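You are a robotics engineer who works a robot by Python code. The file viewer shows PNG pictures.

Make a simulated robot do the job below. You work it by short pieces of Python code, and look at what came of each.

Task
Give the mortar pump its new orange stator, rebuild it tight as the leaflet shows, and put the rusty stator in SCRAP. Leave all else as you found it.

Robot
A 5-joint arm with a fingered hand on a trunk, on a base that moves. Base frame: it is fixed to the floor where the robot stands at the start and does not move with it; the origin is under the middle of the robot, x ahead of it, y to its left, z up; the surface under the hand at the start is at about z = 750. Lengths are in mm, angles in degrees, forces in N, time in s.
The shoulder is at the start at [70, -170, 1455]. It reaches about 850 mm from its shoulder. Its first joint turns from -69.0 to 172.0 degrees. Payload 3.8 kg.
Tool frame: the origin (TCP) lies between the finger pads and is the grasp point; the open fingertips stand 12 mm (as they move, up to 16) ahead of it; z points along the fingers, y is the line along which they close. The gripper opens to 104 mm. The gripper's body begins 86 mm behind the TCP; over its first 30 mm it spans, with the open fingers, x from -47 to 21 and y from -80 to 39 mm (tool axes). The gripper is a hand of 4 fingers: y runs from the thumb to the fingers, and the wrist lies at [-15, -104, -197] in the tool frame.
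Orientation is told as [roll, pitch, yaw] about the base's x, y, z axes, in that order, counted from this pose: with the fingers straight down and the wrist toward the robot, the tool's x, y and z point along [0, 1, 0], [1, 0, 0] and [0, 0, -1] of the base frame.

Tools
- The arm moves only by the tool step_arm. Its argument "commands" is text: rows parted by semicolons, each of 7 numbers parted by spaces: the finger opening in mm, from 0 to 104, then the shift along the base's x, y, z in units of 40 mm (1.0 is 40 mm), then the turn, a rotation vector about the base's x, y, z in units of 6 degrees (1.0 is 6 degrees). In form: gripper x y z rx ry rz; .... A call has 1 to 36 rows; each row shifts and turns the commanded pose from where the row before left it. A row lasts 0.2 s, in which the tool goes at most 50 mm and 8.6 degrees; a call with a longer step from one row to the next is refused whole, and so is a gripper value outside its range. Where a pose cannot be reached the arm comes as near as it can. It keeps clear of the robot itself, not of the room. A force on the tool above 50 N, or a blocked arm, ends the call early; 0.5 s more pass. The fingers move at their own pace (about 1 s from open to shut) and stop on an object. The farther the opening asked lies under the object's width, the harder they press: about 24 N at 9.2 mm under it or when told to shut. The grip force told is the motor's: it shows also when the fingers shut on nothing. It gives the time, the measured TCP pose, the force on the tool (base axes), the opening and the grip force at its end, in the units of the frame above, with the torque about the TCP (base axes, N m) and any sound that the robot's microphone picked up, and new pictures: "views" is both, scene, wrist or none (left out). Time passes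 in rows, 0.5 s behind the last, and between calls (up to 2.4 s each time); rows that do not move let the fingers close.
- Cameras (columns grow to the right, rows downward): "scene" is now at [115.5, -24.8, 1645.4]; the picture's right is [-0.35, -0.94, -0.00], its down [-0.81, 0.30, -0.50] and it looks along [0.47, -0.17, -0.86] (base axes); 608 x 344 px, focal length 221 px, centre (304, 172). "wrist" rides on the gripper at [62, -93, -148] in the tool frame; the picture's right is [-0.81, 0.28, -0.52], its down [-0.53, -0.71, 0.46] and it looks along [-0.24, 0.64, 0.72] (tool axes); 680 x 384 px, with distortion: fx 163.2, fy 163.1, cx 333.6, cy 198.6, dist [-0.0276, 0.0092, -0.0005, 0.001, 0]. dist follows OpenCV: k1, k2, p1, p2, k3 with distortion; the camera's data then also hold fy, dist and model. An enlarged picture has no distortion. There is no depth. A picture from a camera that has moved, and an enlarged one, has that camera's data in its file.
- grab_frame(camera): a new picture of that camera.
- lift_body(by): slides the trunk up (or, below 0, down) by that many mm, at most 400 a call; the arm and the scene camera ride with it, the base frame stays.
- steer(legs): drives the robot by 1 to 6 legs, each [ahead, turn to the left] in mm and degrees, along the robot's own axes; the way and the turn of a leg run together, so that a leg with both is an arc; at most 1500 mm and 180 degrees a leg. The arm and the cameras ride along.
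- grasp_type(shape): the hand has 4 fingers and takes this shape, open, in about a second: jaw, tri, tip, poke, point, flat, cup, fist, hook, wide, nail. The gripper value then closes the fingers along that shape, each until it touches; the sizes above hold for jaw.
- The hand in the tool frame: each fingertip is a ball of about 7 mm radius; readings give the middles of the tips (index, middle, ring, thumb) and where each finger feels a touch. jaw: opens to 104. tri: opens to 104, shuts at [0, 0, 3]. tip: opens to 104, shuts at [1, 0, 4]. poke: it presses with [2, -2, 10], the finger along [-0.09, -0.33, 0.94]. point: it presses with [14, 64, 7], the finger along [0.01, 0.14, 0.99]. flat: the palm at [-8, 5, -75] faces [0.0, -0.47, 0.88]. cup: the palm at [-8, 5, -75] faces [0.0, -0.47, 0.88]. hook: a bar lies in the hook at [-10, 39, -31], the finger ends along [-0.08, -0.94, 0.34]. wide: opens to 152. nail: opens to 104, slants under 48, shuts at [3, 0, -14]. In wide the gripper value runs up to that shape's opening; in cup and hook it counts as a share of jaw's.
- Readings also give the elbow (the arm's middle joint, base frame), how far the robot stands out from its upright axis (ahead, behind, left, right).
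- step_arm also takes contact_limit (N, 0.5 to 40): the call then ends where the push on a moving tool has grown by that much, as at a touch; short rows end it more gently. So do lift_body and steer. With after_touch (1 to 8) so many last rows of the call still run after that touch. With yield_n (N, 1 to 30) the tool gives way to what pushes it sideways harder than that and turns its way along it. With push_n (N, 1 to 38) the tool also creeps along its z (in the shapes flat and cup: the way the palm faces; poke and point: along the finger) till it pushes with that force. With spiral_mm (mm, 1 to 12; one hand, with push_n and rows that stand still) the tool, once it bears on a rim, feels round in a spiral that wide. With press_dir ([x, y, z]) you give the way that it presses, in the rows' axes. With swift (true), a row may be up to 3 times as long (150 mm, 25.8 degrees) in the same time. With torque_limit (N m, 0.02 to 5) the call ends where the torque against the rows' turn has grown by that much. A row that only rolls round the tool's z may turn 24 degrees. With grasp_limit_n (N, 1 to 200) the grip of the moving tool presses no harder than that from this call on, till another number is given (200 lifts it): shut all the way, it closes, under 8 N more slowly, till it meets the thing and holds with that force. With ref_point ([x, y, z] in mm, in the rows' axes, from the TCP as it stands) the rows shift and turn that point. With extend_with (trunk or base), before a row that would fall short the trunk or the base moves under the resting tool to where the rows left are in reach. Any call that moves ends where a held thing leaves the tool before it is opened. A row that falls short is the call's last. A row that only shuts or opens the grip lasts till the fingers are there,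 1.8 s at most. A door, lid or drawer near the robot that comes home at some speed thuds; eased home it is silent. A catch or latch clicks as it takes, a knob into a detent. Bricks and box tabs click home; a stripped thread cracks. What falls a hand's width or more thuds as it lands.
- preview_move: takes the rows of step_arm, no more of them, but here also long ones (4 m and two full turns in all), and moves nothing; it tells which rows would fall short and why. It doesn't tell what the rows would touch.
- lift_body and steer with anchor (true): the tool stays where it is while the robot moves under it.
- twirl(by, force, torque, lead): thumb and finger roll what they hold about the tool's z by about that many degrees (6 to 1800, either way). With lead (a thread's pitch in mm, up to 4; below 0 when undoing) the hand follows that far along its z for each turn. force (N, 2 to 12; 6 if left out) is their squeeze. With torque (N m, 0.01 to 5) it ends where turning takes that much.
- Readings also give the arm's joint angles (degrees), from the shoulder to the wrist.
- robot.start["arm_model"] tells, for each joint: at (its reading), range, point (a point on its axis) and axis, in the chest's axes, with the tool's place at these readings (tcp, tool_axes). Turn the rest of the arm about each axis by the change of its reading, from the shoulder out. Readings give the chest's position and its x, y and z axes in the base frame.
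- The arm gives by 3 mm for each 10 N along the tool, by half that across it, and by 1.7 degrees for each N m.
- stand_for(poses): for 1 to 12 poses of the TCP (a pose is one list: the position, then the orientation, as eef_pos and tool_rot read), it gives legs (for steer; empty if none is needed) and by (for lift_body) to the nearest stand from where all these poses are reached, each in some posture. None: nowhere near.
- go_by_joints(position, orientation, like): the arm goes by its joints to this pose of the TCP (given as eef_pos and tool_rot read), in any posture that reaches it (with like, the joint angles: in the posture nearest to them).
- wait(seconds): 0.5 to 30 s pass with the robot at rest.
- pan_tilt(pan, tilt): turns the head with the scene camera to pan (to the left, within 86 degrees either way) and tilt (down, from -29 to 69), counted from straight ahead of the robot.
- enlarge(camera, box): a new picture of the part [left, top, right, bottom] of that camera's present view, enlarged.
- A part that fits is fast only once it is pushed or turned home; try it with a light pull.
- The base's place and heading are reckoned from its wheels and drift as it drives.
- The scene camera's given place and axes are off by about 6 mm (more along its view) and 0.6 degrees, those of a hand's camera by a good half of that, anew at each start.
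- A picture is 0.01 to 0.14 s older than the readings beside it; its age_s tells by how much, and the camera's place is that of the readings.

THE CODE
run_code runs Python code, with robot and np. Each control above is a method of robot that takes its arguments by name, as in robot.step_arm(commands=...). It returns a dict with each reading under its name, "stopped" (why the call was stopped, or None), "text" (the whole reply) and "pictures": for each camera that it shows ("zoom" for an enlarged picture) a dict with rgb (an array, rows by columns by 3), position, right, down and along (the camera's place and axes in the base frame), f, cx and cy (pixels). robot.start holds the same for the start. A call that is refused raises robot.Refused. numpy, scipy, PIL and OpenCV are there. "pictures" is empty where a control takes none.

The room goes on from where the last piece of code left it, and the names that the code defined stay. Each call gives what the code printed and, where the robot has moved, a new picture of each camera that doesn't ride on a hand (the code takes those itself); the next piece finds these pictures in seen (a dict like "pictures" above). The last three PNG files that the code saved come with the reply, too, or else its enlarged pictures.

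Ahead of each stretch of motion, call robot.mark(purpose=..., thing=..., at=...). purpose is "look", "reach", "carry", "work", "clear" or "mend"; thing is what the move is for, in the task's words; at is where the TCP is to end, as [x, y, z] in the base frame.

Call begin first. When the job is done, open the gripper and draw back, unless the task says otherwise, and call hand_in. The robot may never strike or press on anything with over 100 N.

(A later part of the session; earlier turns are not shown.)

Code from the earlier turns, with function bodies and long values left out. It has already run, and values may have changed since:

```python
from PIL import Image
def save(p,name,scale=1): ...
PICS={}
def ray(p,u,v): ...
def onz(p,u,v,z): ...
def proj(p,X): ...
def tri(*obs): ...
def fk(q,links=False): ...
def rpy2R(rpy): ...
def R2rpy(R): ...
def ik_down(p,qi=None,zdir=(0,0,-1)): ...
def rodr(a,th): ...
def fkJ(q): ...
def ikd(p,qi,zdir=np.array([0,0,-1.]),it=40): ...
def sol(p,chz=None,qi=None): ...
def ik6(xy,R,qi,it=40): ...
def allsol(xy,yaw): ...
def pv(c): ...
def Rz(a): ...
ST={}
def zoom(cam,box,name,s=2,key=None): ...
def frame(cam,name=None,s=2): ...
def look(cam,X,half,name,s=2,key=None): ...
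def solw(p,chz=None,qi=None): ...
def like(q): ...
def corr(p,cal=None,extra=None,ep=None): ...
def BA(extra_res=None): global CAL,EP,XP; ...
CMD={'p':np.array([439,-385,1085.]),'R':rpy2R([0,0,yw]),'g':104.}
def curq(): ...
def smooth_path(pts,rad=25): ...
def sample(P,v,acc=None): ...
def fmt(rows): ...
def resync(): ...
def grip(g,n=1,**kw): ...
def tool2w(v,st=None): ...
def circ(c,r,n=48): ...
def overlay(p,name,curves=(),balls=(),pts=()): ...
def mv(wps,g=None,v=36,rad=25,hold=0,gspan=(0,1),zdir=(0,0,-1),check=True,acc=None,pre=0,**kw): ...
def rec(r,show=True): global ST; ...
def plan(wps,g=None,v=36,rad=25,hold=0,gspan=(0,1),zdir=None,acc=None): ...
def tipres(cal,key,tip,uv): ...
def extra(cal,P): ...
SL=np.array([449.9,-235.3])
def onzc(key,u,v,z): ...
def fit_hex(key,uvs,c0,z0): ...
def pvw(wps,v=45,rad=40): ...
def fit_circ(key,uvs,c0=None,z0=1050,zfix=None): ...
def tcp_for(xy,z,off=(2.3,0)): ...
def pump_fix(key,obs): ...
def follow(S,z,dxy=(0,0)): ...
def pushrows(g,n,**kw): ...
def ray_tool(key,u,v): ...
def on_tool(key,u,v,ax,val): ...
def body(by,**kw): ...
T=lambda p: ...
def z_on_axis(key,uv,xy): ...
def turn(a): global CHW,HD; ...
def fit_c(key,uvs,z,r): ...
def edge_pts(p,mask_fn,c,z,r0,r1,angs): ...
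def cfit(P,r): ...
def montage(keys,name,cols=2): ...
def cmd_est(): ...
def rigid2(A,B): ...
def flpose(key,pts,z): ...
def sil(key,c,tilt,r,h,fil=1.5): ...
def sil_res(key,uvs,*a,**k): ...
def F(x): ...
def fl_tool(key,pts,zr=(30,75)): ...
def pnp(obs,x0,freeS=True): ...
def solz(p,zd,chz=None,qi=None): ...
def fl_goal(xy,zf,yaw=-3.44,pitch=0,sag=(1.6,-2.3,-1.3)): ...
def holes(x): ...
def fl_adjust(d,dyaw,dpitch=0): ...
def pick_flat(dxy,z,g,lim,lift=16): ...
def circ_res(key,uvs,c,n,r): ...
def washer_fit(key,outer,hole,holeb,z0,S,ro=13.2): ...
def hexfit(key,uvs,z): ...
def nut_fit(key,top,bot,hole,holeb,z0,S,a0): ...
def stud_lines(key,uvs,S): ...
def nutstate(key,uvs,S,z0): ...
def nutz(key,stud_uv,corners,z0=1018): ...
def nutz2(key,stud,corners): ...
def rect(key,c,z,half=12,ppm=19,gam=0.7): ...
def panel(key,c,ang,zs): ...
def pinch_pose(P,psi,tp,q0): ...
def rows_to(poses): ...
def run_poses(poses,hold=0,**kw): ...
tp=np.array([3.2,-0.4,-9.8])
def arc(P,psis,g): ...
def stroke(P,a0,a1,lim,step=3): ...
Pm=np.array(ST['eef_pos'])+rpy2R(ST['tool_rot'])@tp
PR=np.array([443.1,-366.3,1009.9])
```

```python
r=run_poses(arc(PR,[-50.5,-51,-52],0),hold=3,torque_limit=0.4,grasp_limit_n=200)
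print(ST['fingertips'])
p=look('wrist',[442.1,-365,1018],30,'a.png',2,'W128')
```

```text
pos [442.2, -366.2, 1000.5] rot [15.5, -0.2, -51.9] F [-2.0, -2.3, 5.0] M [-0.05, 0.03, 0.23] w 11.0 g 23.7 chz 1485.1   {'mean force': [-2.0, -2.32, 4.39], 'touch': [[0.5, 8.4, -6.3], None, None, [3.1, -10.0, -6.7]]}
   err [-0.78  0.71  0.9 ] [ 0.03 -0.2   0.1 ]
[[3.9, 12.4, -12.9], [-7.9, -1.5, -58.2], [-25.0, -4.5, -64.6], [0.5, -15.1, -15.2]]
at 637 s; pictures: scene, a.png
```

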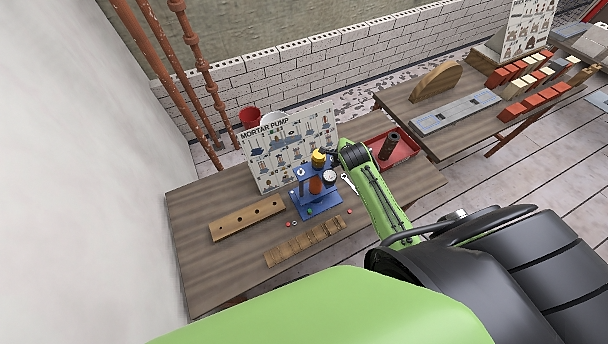

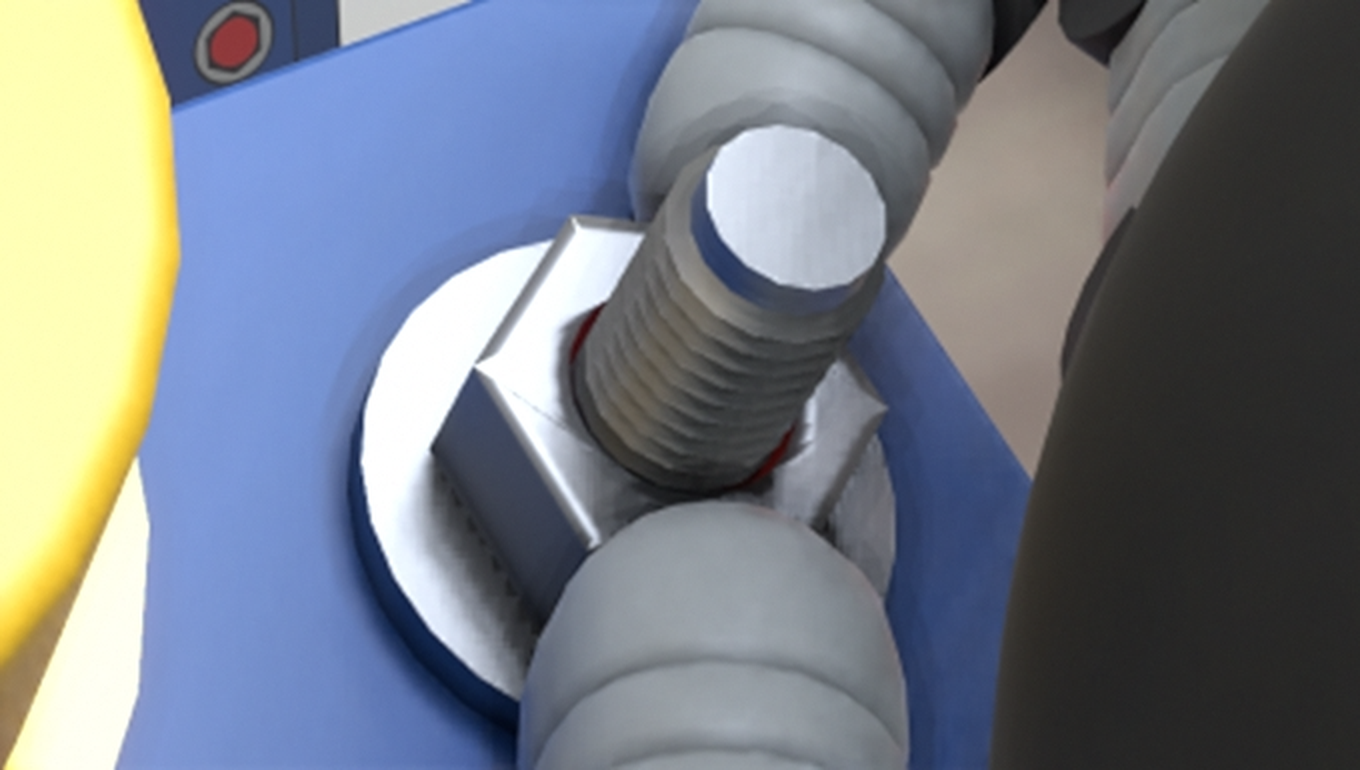

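```python
a=nutz2('W128',[(706,190),(778,125),(888,222),(815,290)],[(572,215),(474,368),(889,408),(595,549)])
```

```text
W128 stud r 4.03 [ 441.95 -365.75] angle 57.8 r 9.79 top z 1014.42 res 0.15
at 637 s; pictures: none, as the robot has not moved
```

```python
robot.mark(purpose='clear',thing='right nut',at=[440,-369,1090])
r=grip(28,1)
p0=CMD['p'].copy()
ZD0=np.array([0,0,-1.])
# rise while straightening the hand
r=mv([[441.0,-368.8,1012],[440.5,-369,1040]],v=10,acc=6,rad=8)
robot.mark(purpose='reach',thing='left nut',at=[379.8,-165.5,743])
t=np.array([379.6,-165.0,764])
W=[[438,-369,1092],[400,-255,1092],[360,-188,1010],[368,-170,830],t]
rows,poses=plan(W,29,32,20,0,(0,1),(0,0,-1),None);print(len(rows),robot.preview_move(commands=fmt(rows))['text'])
r=mv(W,g=29,v=32,rad=20)
p=look('wrist',[380,-162,758],40,'a.png',2,'W129')
p=look('scene',[442,-360,1010],60,'b.png',2,'S129')
```

```text
pos [442.6, -366.2, 1000.9] rot [15.5, -0.2, -51.9] F [0.0, -0.5, 0.1] M [-0.03, -0.01, 0.01] w 29.7 g 0.0 chz 1484.7   {'mean force': [-0.78, -1.66, 1.38]}
   tips [[2.5, 20.6, -14.2], [-9.1, -3.0, -47.3], [-25.0, -6.9, -56.6], [1.5, -23.4, -15.5]]
pos [440.6, -368.6, 1040.3] rot [0.2, 0.1, -36.1] F [0.5, -0.8, -0.1] M [-0.02, 0.03, -0.04] w 28.4 g 0.1 chz 1484.7   
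   rows 5 err [0.1 0.4 0.3] [ 0.2   0.1  -0.24]
19 every row is in reach
fingertips at the last pose, as now bent (base frame): [[401.0, -164.0, 778.0], [375.0, -174.0, 811.0], [371.0, -189.0, 820.0], [358.0, -162.0, 779.0]]
pos [379.7, -164.7, 764.6] rot [0.3, 0.1, -3.9] F [-0.4, -0.1, 0.2] M [-0.01, 0.0, 0.02] w 28.4 g 0.0 chz 1484.7   
   rows 19 err [0.1 0.3 0.6] [ 0.3   0.1  -0.49]
at 644 s; pictures: scene, a.png, b.png
```

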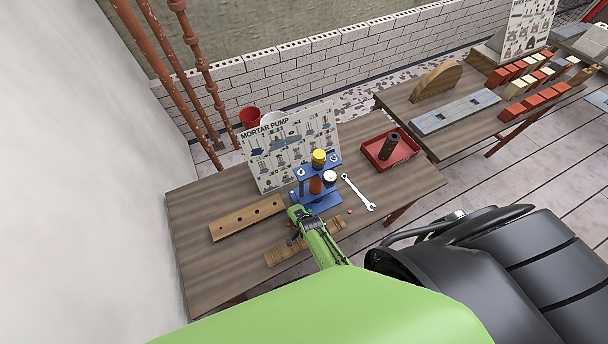

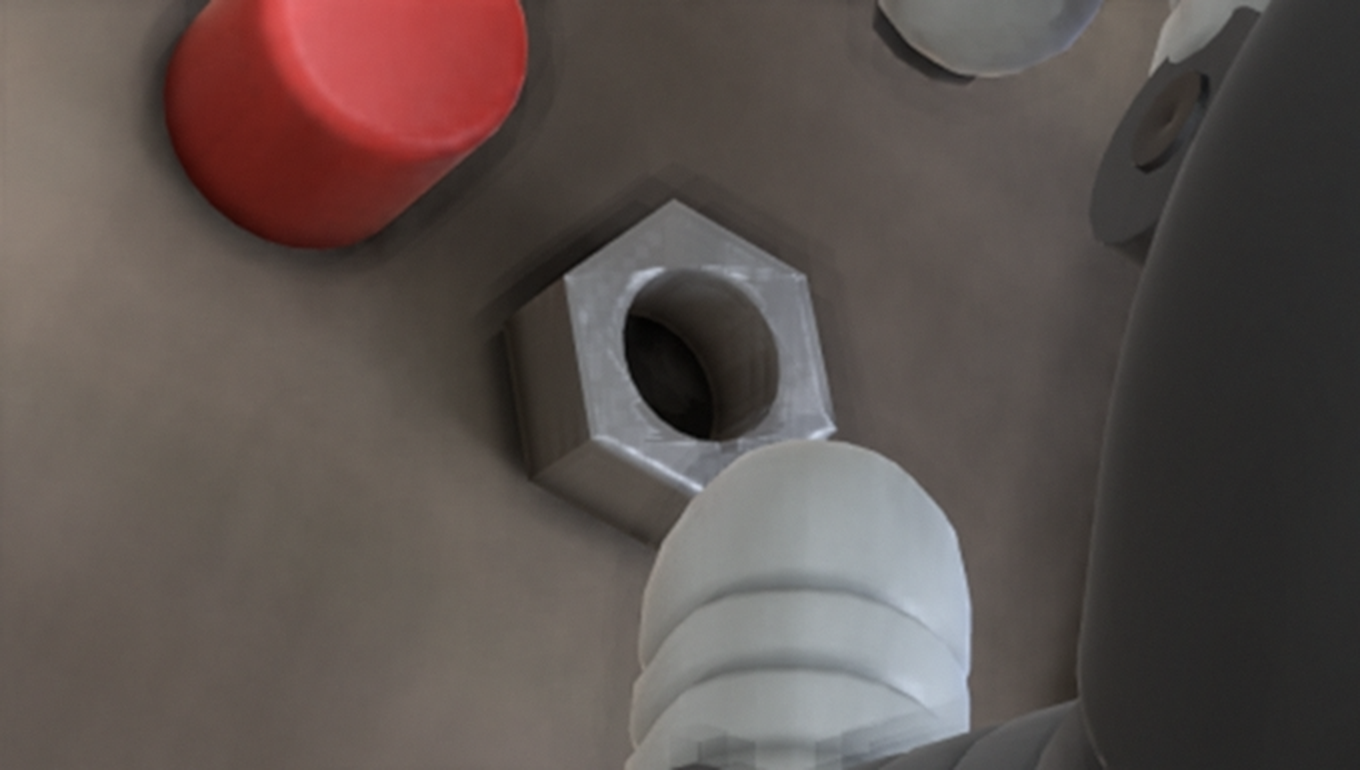

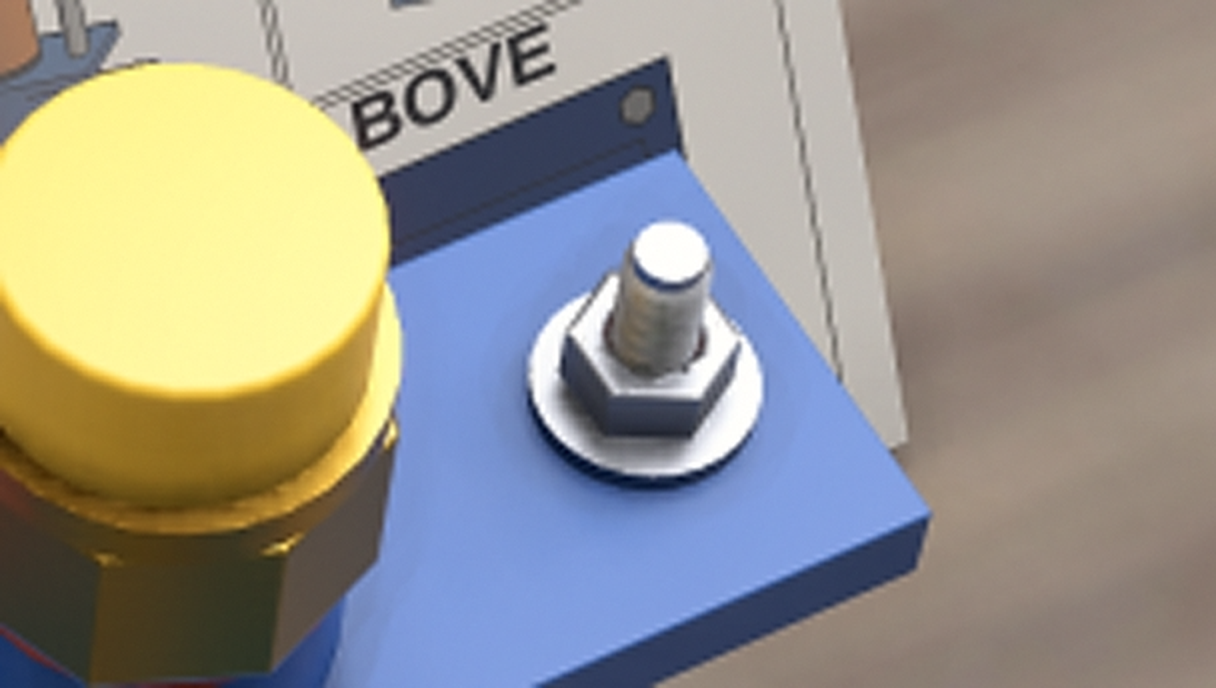

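```python
c,rr,a=hexfit('W129',[(675,199),(806,276),(836,431),(592,439),(564,275)],758);R=rpy2R(ST['tool_rot']);o=R.T@(np.r_[c,758]-ST['eef_pos']);print(c,rr,a,'tool',o,'flat normal vs pinch',(a+30-ST['tool_rot'][2]+30)%60-30)
d=R@[o[0]-2.9,o[1]+0.5,0];print(d)
pick_flat(d[:2],743.3,29,8)
p=look('wrist',[380,-162,756],40,'b.png',2,'W130')
if 11<ST['width']<16 and ST['grip_force']>6:
    c=cmd_est();print(c,CMD['p']);CMD['p']=(c+CMD['p'])/2
    robot.mark(purpose='carry',thing='left nut',at=[450,-238.6,1005.5])
    p0=CMD['p'].copy()
    t=tcp_for(SL[:2]+np.array([0.4,-0.4]),1027.5,off=(3.0,-0.5));print(t)
    W=[p0+[0,0,25],[366,-172,830],[358,-186,1000],[400,-212,1044],[t[0],t[1],1044],t]
    r=mv(W,v=30,rad=20,acc=8)
    p=look('wrist',[449.9,-235.3,1034],30,'a.png',2,'W131')
```

```text
[ 380.98 -161.96] 9.882158525933225 27.064620502377718 tool [2.79 1.1  6.61] flat normal vs pinch 0.964620502377727
[ 1.59 -0.22 -0.  ]
pos [381.7, -165.6, 743.4] rot [0.3, 0.1, -3.9] F [-0.6, 0.4, 1.9] M [-0.01, -0.08, 0.01] w 28.7 g 0.0 chz 1484.7 STOP: stopped in row 5: the force on the tool changed by as much as was asked; the commanded pose now lies on the row's line, as far along as the tool got {'touch': [[5.9, 17.6, -7.3], None, None, None]}
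pos [381.4, -165.4, 743.4] rot [0.3, 0.0, -3.9] F [-1.0, 0.3, 3.2] M [0.0, -0.06, -0.01] w 28.8 g 0.1 chz 1484.7   {'mean force': [-0.85, -0.03, 2.34], 'touch': [[6.4, 17.6, -6.6], None, None, None]}
   tips [[2.5, 20.6, -14.2], [-9.0, -4.3, -47.8], [-25.0, -6.9, -56.6], [2.3, -22.4, -14.9]]
pos [382.2, -166.1, 743.3] rot [0.4, 0.0, -3.9] F [0.2, 0.5, 4.1] M [0.03, -0.02, -0.02] w 12.0 g 8.0 chz 1484.7   {'mean force': [0.4, -0.16, 3.02], 'touch': [[2.9, 9.4, -10.2], None, None, [1.9, -9.2, -11.5]]}
   tips [[2.9, 12.3, -14.1], [-9.2, -3.9, -53.7], [-25.6, -6.7, -62.8], [2.8, -16.0, -14.8]]
[ 381.51 -164.71  741.9 ] [ 381.19 -165.22  742.7 ]
[ 450.25 -238.74 1027.5 ]
pos [449.4, -239.6, 1027.1] rot [0.3, 0.1, -10.7] F [-0.4, -0.6, 0.1] M [0.01, -0.04, 0.02] w 11.4 g 7.6 chz 1484.7   {'touch': [[0.8, 8.1, -10.6], None, None, [1.5, -9.2, -11.5]]}
   rows 16 err [-0.85 -0.86 -0.4 ] [ 0.3   0.1  -0.29]
at 652 s; pictures: scene, b.png, a.png
```

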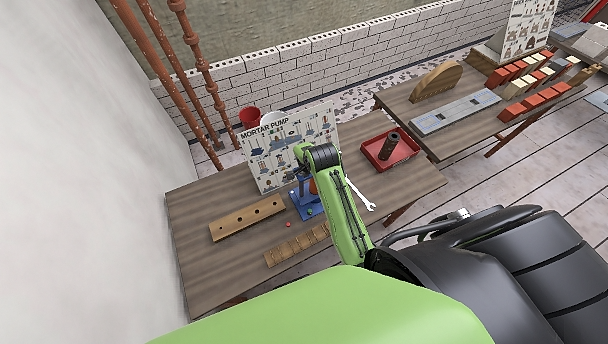

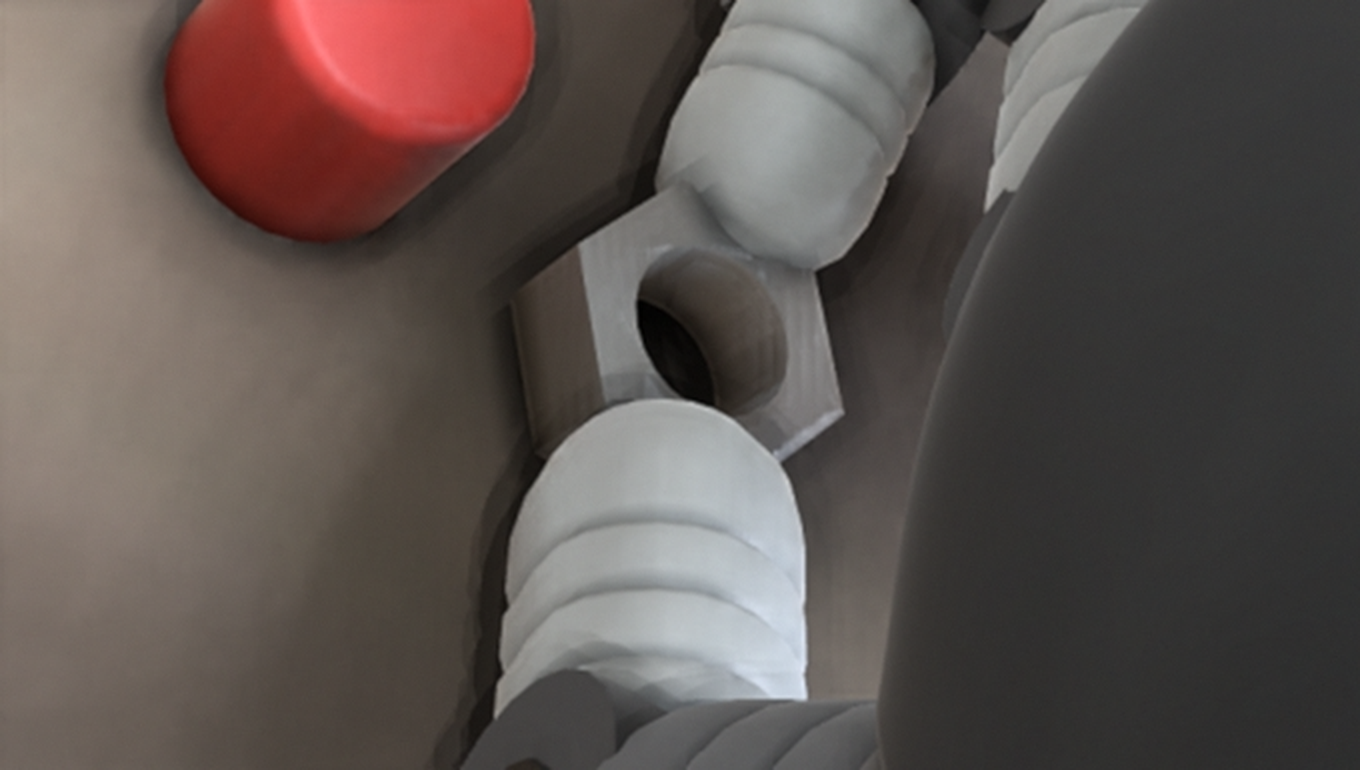

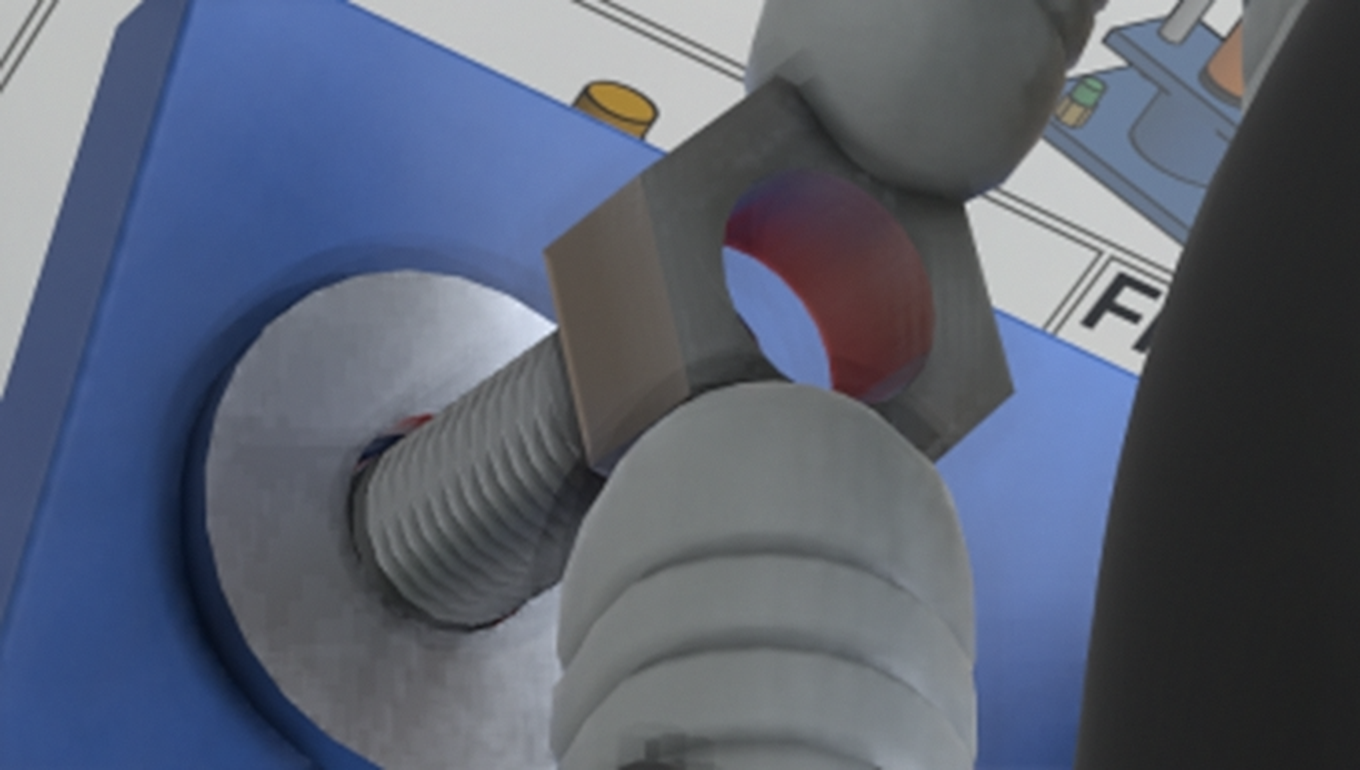

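```python
b=nut_fit('W131',[(640,178),(780,75),(965,200),(1015,391)],[(544,251),(590,468)],[(722,255),(805,168),(934,315),(870,403)],[(727,247),(790,285),(831,375)],ST['eef_pos'][2]+15.3,SL,20)
for z in (1006.4,1007.3): print(z,fit_c('W131',[(355,505),(375,572),(420,613),(470,627),(512,612)],z,5.0))
st=fit_c('W131',[(355,505),(375,572),(420,613),(470,627),(512,612)],1006.9,5.0)[0]
print(stud_lines('W131',[(435,415),(555,332),(530,600),(555,582)],SL)(st))
# flange edges against the washer picture
def line_d(k1,u1,k2,u2):
    A=np.array([onzc(k1,*u,1003.8) for u in u1])[:,:2];B=np.array([onzc(k2,*u,1003.8) for u in u2])[:,:2]
    t=A[1]-A[0];t/=np.linalg.norm(t);n=np.array([-t[1],t[0]]);return n,((B-A[0])@n).mean()
n1,d1=line_d('W106',[(315,0),(1110,378)],'W131',[(350,0),(1137,376)]);n2,d2=line_d('W106',[(176,0),(0,600)],'W131',[(192,0),(0,655)])
d=np.linalg.solve(np.array([n1,n2]),[d1,d2]);print(d,np.array([450.32,-236.12])+d,st,b)
```

```text
top [ 450.29 -236.83 1042.44] normal deg [ 3.1  -0.09] ang 19.9 res 0.52
1006.4 (array([ 451.28, -237.34]), 0.14)
1007.3 (array([ 450.88, -236.94]), 0.13)
[np.float64(-0.10842000053957435), np.float64(-0.14962751445754918), np.float64(0.07696711416549107), np.float64(-0.038175190629957)]
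[ 1.1  -1.01] [ 451.42 -237.13] [ 451.06 -237.12] [ 449.85 -236.82 1034.45]
at 652 s; pictures: none, as the robot has not moved
```

```python
p0=CMD['p'].copy()
t=p0+[1.1,-0.2,0]
r=mv([[t[0],t[1],1025],[t[0],t[1],1002.5]],v=3.5,acc=3,rad=1,contact_limit=2.5)
print(ST['fingertips'])
p=look('wrist',[449.9,-235.3,1020],30,'a.png',2,'W132')
```

```text
pos [451.0, -240.1, 1005.5] rot [0.1, -0.1, -10.7] F [-0.1, -0.4, 1.0] M [-0.03, -0.02, -0.01] w 12.6 g 8.4 chz 1484.7 STOP: stopped in row 8: the force on the tool changed by as much as was asked; the commanded pose now lies on the row's line, as far along as the tool got {'touch': [[1.0, 7.2, -11.0], None, None, [3.1, -9.7, -13.3]]}
[[4.5, 11.6, -14.0], [-8.4, -3.9, -58.4], [-24.8, -4.7, -65.5], [2.4, -14.6, -14.7]]
at 654 s; pictures: scene, a.png
```

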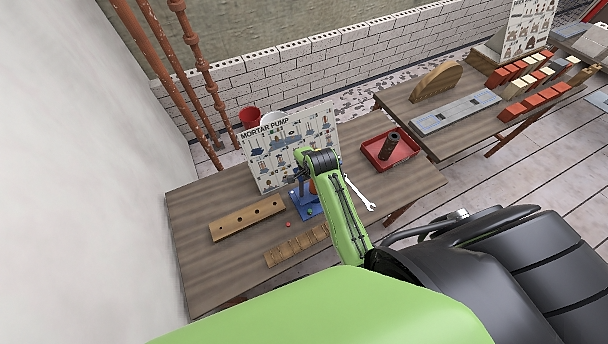

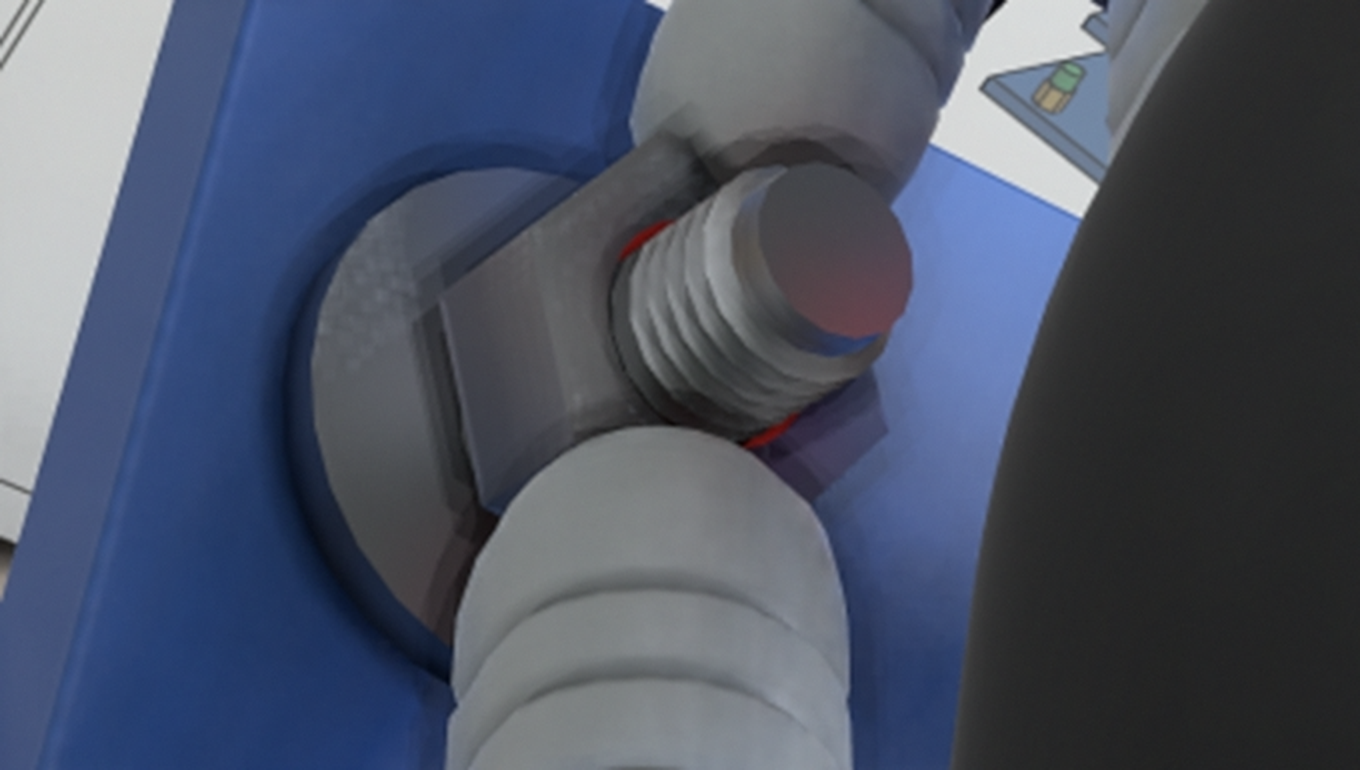

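```python
a=nutz2('W132',[(757,222),(812,164),(913,275),(862,338)],[(529,228),(660,130),(889,430)])
robot.mark(purpose='work',thing='left nut',at=[450.5,-239,1000.3])
r=rec(robot.twirl(by=270,force=7))
p=look('wrist',[449.9,-235.3,1020],30,'a.png',2,'W133')
```

```text
W132 stud r 4.01 [ 450.97 -235.61] angle 22.3 r 9.84 top z 1020.51 res 0.15
pos [450.1, -238.3, 1005.2] rot [0.2, 0.0, -10.7] F [-0.4, -0.5, 0.5] M [0.01, -0.04, 0.02] w 19.2 g 0.1 chz 1484.7   {'fingers rolled': 269.0, 'strokes': 8}
at 671 s; pictures: scene, a.png
```

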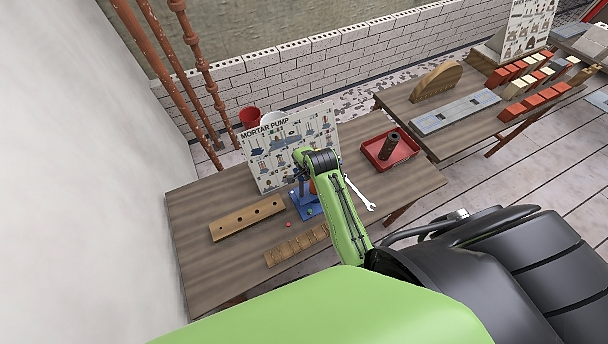

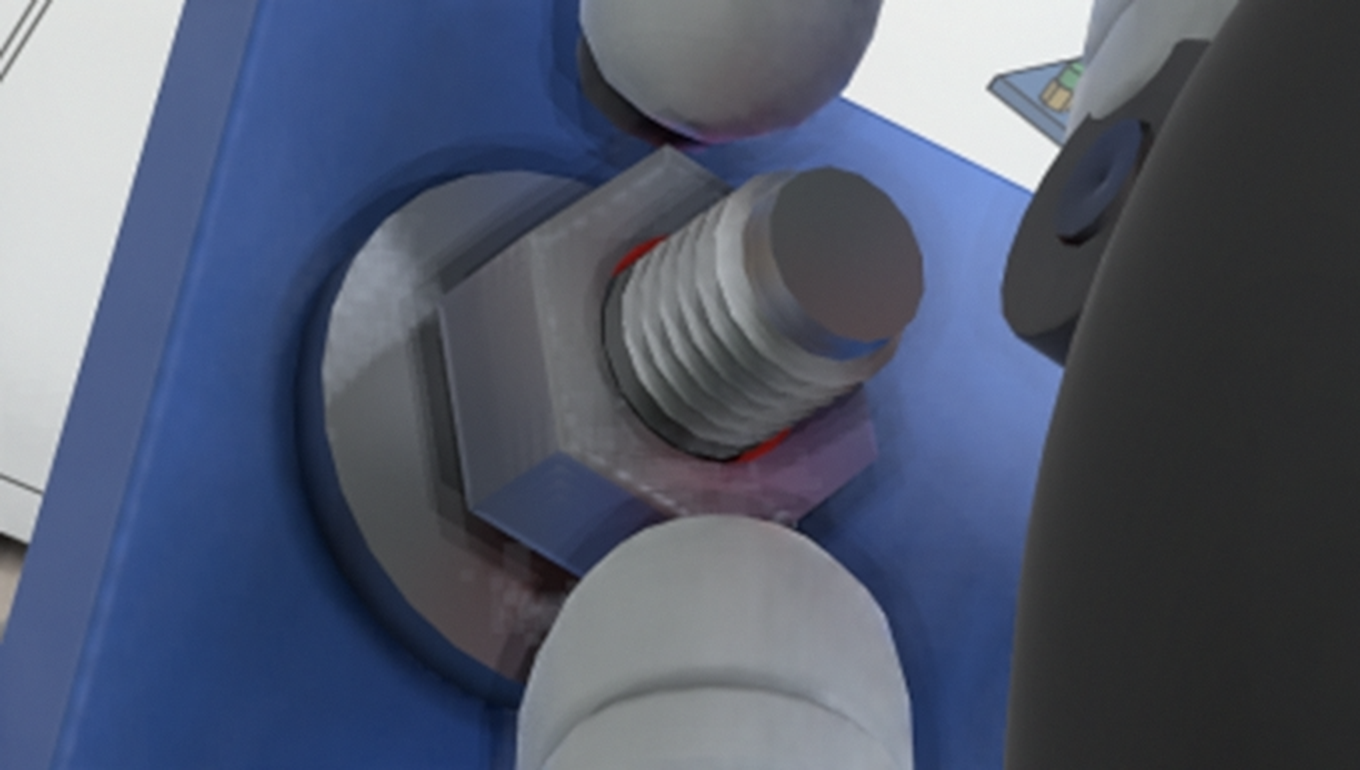

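```python
a=nutz2('W133',[(769,225),(825,167),(924,278),(872,342)],[(528,237),(666,144),(877,456),(559,450)])
p=PICS['W133'];R=rpy2R(p['rot']);print(R.T@(onzc('W133',847,254,1030.5)-p['tcp']),CMD['p'],cmd_est())
```

```text
W133 stud r 4.01 [ 451.01 -235.62] angle 18.7 r 9.86 top z 1018.93 res 0.09
[  2.9    0.38 -25.29] [ 451.35 -238.94 1005.5 ] [ 451.29 -239.2  1005.22]
at 671 s; pictures: scene
```

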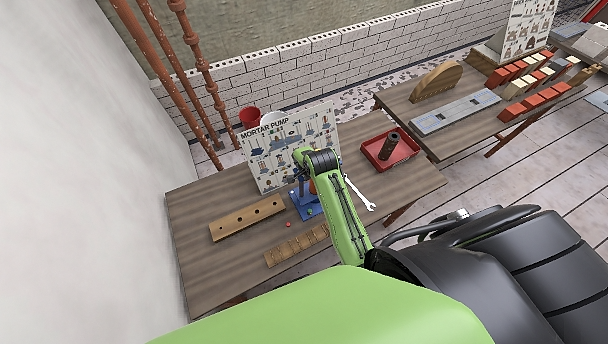

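```python
CMD['g']=21.5
r=mv([CMD['p']+[0,-0.3,-4.7]],v=4,acc=4,check=False)
r=rec(robot.twirl(by=720,force=7))
p=look('wrist',[449.9,-235.3,1018],30,'a.png',2,'W134')
```

```text
pos [450.7, -240.2, 1000.2] rot [0.1, 0.0, -10.7] F [1.0, 0.4, 0.4] M [-0.02, -0.01, -0.02] w 21.9 g 0.0 chz 1484.7   
   rows 2 err [-0.65 -0.96 -0.6 ] [ 0.1  -0.   -0.26]
pos [450.8, -240.4, 1000.4] rot [0.2, 0.0, -10.7] F [1.4, -2.0, 0.6] M [0.02, -0.04, -0.02] w 13.9 g 6.7 chz 1484.7 STOP: thumb and finger are shut, and hold nothing between them {'mean force': [-0.03, -0.75, 0.23], 'touch': [[4.2, 8.9, -6.6], None, None, [2.1, -10.4, -14.5]], 'fingers rolled': 0.0, 'strokes': 0}
at 682 s; pictures: scene, a.png
```

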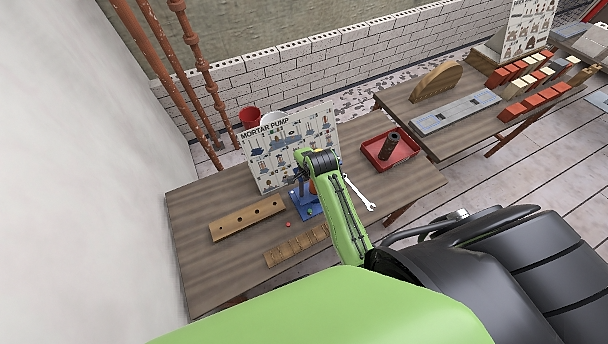

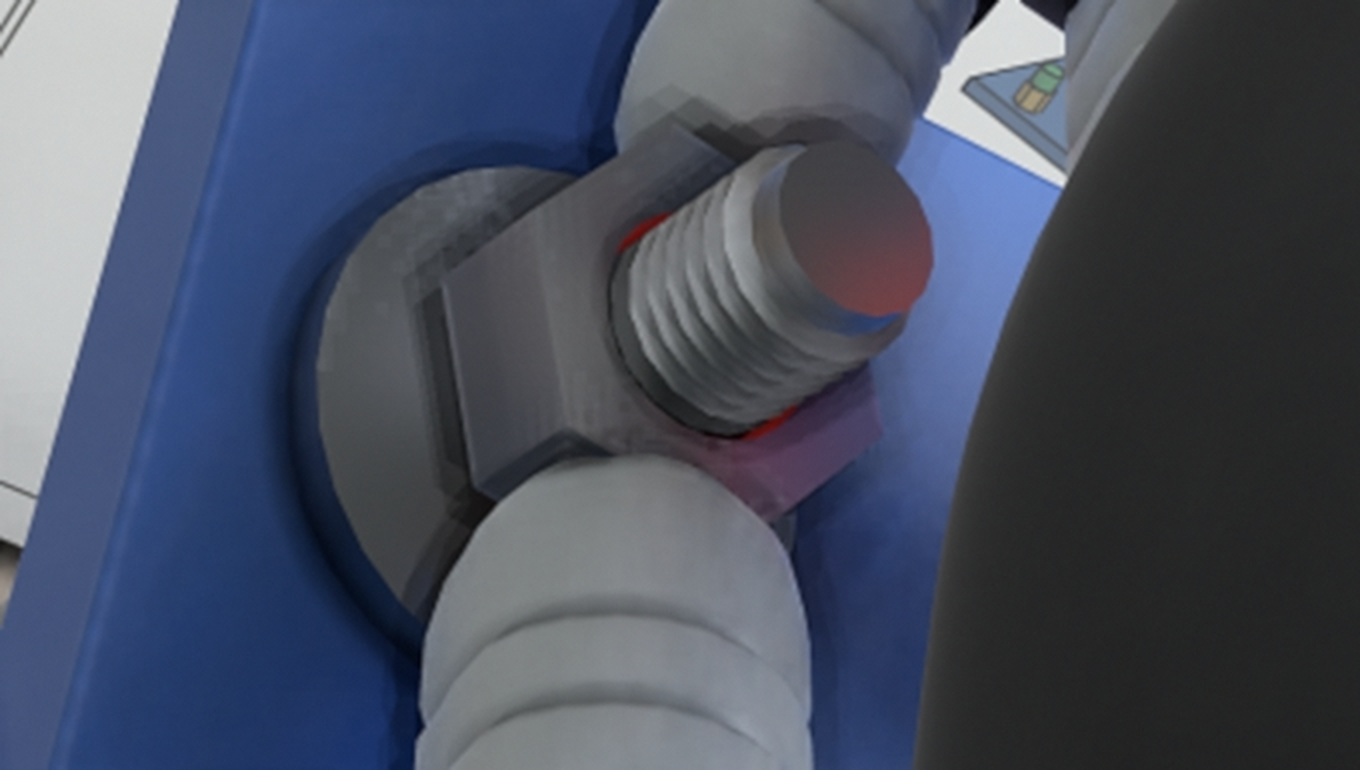

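```python
CMD['g']=21.5
r=mv([CMD['p']+[0,0.2,2.0]],g=21.5,pre=1,v=4,acc=4,check=False)
r=rec(robot.twirl(by=720,force=7))
p=look('wrist',[449.9,-235.3,1018],30,'a.png',2,'W135')
```

```text
pos [450.7, -240.2, 1002.8] rot [0.1, 0.0, -10.7] F [-0.2, 1.0, 0.6] M [0.01, 0.01, 0.04] w 21.4 g 0.0 chz 1484.7   
   rows 2 err [-0.65 -1.16  0.  ] [ 0.1   0.   -0.29]
pos [450.8, -239.9, 1003.2] rot [0.2, 0.0, -10.7] F [-0.8, 0.6, -1.0] M [-0.01, -0.03, -0.05] w 21.1 g 0.0 chz 1484.7   {'mean force': [-1.17, -0.05, 0.04], 'fingers rolled': 467.0, 'strokes': 12}
at 712 s; pictures: scene, a.png
```

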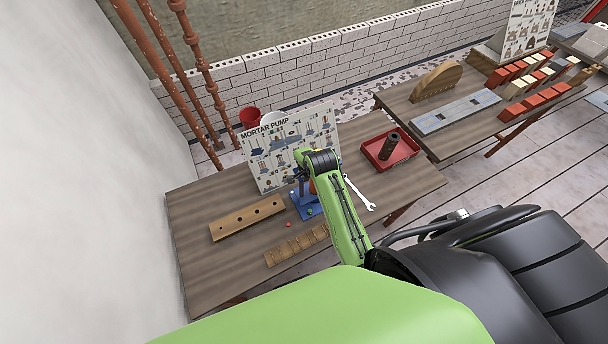

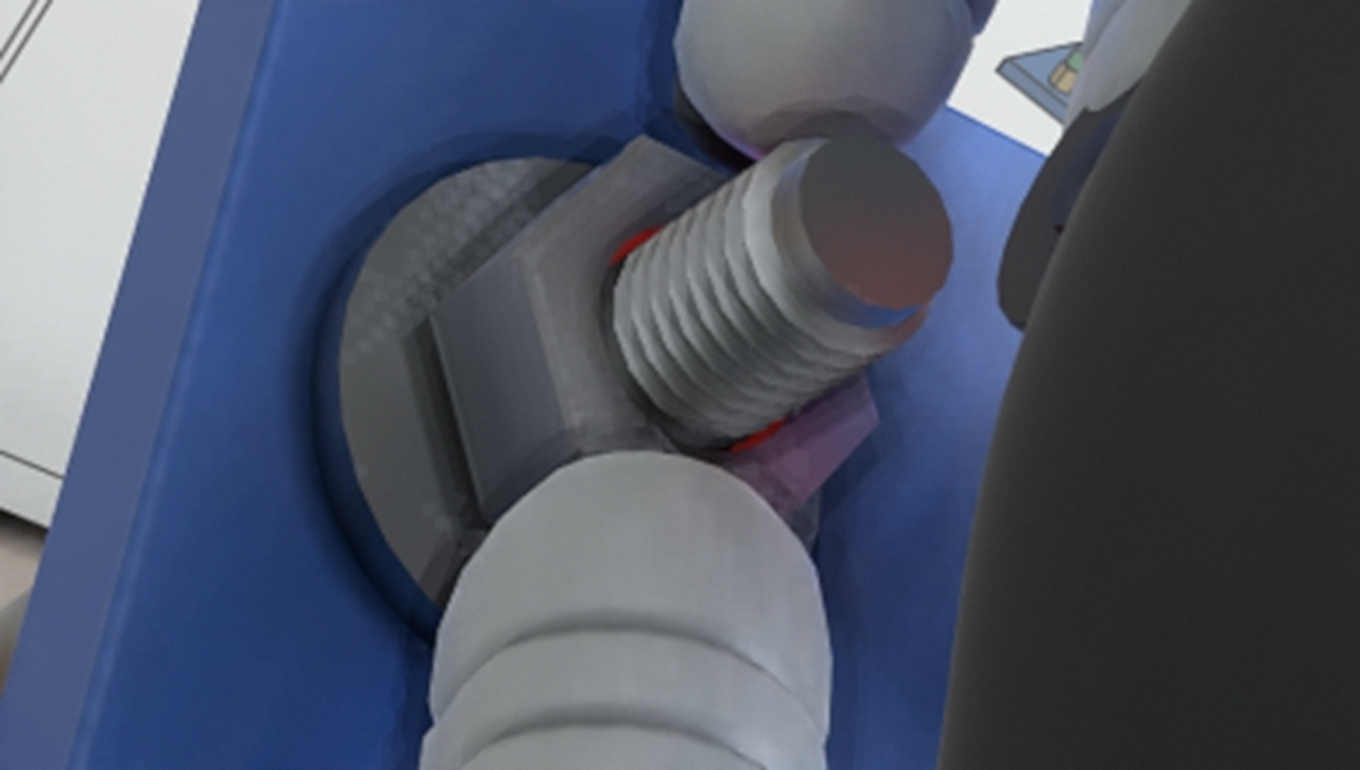

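```python
a=nutz2('W135',[(799,190),(853,133),(954,245),(902,308)],[(519,250),(643,134),(878,418)])
CMD['g']=21.5
r=mv([CMD['p']+[0,0,-1.0]],v=4,acc=4,check=False)
r=rec(robot.twirl(by=720,force=8))
p=look('wrist',[449.9,-235.3,1018],30,'a.png',2,'W136')
```

```text
W135 stud r 4.03 [ 451.95 -235.96] angle 26.2 r 9.89 top z 1016.29 res 0.06
pos [450.3, -238.5, 1001.6] rot [0.1, 0.0, -10.7] F [-0.7, 1.1, 0.1] M [0.0, 0.03, -0.01] w 22.2 g 0.1 chz 1484.7   
   rows 1 err [-1.05  0.54 -0.2 ] [ 0.1   0.   -0.29]
pos [450.1, -238.5, 1001.7] rot [0.2, 0.0, -10.7] F [0.0, 0.7, 0.0] M [-0.02, 0.02, 0.0] w 20.5 g 0.1 chz 1483.0   {'mean force': [-1.06, -0.58, 0.24], 'fingers rolled': 395.0, 'strokes': 12}
at 739 s; pictures: scene, a.png
```

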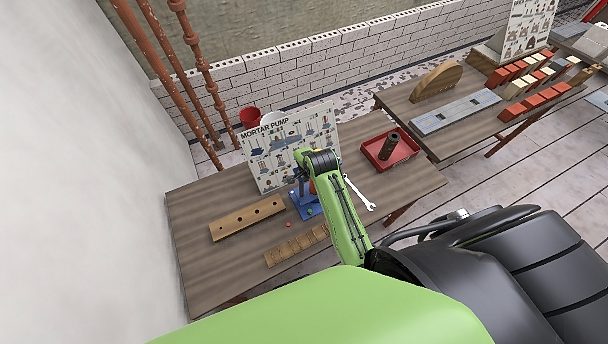

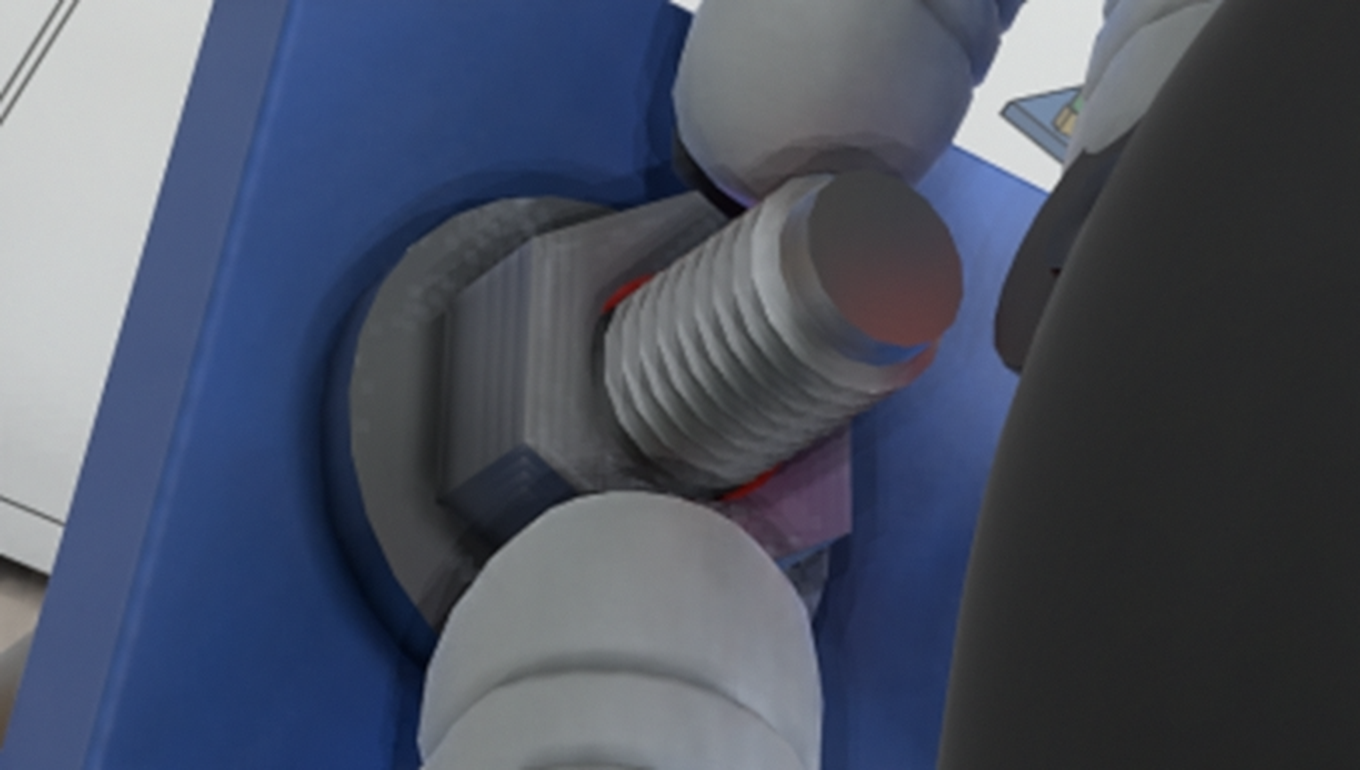

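```python
a=nutz2('W136',[(807,225),(862,169),(963,283),(912,347)],[(530,240),(696,191),(851,533),(524,443)])
c=fit_circ('W136',[(807,225),(862,169),(963,283),(912,347)],zfix=1030.5)[0][1:]
ims=panel('W136',c,a[0],(1014.3,1014.8));M=Image.new('RGB',(456*3,456))
for j,im in enumerate(ims): M.paste(im,(456*j,0))
M.save('b.png')
p=PICS['W136'];R=rpy2R(p['rot']);print(R.T@(np.r_[c,1010]-p['tcp']),CMD['p'],cmd_est(),ST['chest position'])
```

```text
W136 stud r 4.03 [ 449.91 -236.74] angle 6.1 r 9.95 top z 1014.92 res 0.19
[ 1.72 -0.51 -8.29] [ 451.35 -239.04 1001.8 ] [ 451.   -239.2  1002.15] [-0.5, -0.0, 1483.0]
at 739 s; pictures: scene, b.png
```

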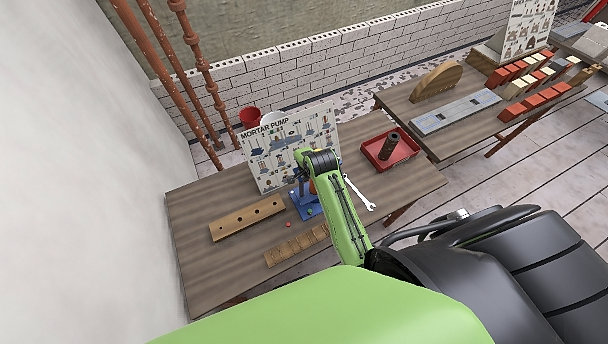

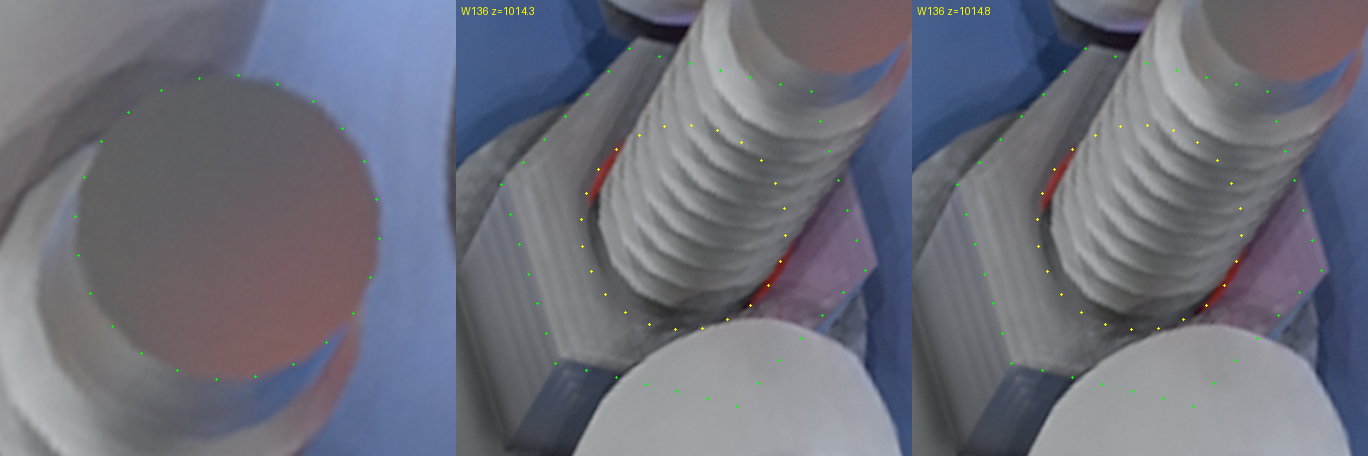

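```python
CMD['g']=21.5
r=mv([CMD['p']+[-0.6,-0.7,-0.7]],v=4,acc=4,check=False)
r=rec(robot.twirl(by=190,force=8))
p=look('wrist',[449.9,-235.3,1018],30,'a.png',2,'W137')
```

```text
pos [451.1, -239.5, 1002.5] rot [0.1, 0.1, -10.8] F [-0.4, 0.1, 0.0] M [-0.01, 0.03, 0.02] w 21.1 g 0.0 chz 1483.0   
   rows 1 err [0.35 0.24 1.4 ] [ 0.1   0.1  -0.25]
pos [450.3, -240.2, 1000.4] rot [0.1, 0.1, -10.7] F [-0.8, -0.3, 0.3] M [0.01, 0.01, 0.03] w 19.0 g 0.0 chz 1483.0 STOP: it turns too hard, or the strokes slip, at about 0.13 N m {'mean force': [-1.38, -1.22, 0.82], 'fingers rolled': 61.0, 'strokes': 2}
at 747 s; pictures: scene, a.png
```

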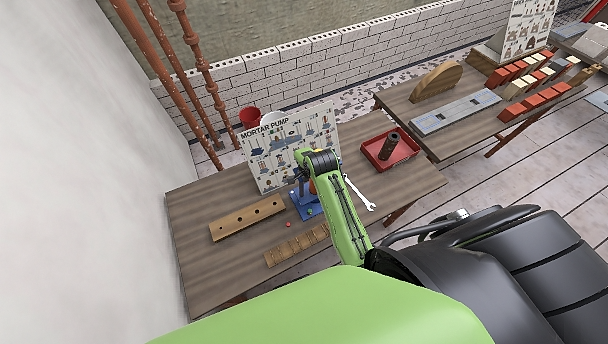

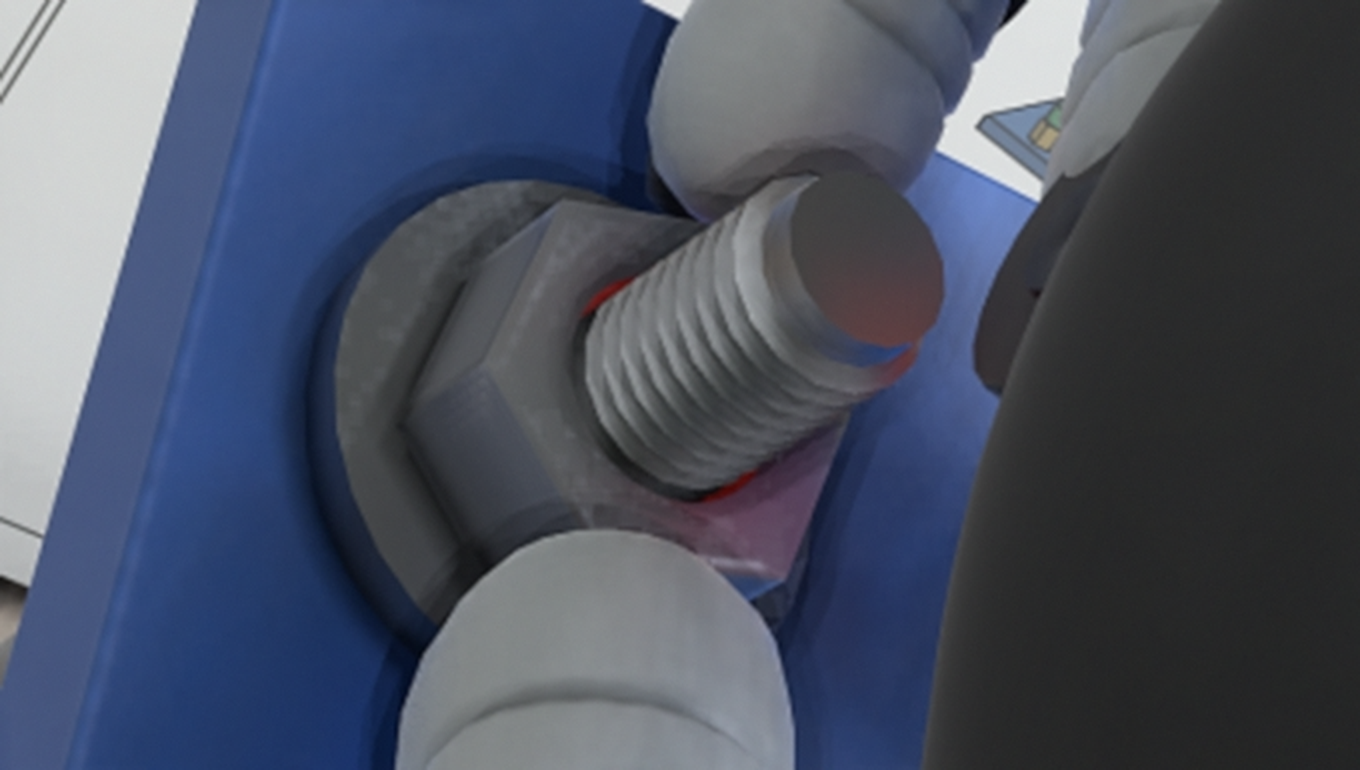

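```python
a=nutz2('W137',[(790,228),(845,171),(944,285),(893,347)],[(563,198),(479,366),(785,580)])
c=fit_circ('W137',[(790,228),(845,171),(944,285),(893,347)],zfix=1030.5)[0][1:]
p=PICS['W137'];R=rpy2R(p['rot']);print(R.T@(np.r_[c,1010]-p['tcp']),CMD['p'],cmd_est())
ims=panel('W137',c,a[0],(1014.3,1014.8));M=Image.new('RGB',(456*3,456))
for j,im in enumerate(ims): M.paste(im,(456*j,0))
M.save('b.png')
```

```text
W137 stud r 3.97 [ 450.13 -235.9 ] angle 44.3 r 9.98 top z 1014.87 res 0.16
[ 4.21 -0.98 -9.59] [ 450.75 -239.74 1001.1 ] [ 450.85 -240.17 1000.43]
at 747 s; pictures: scene, b.png
```

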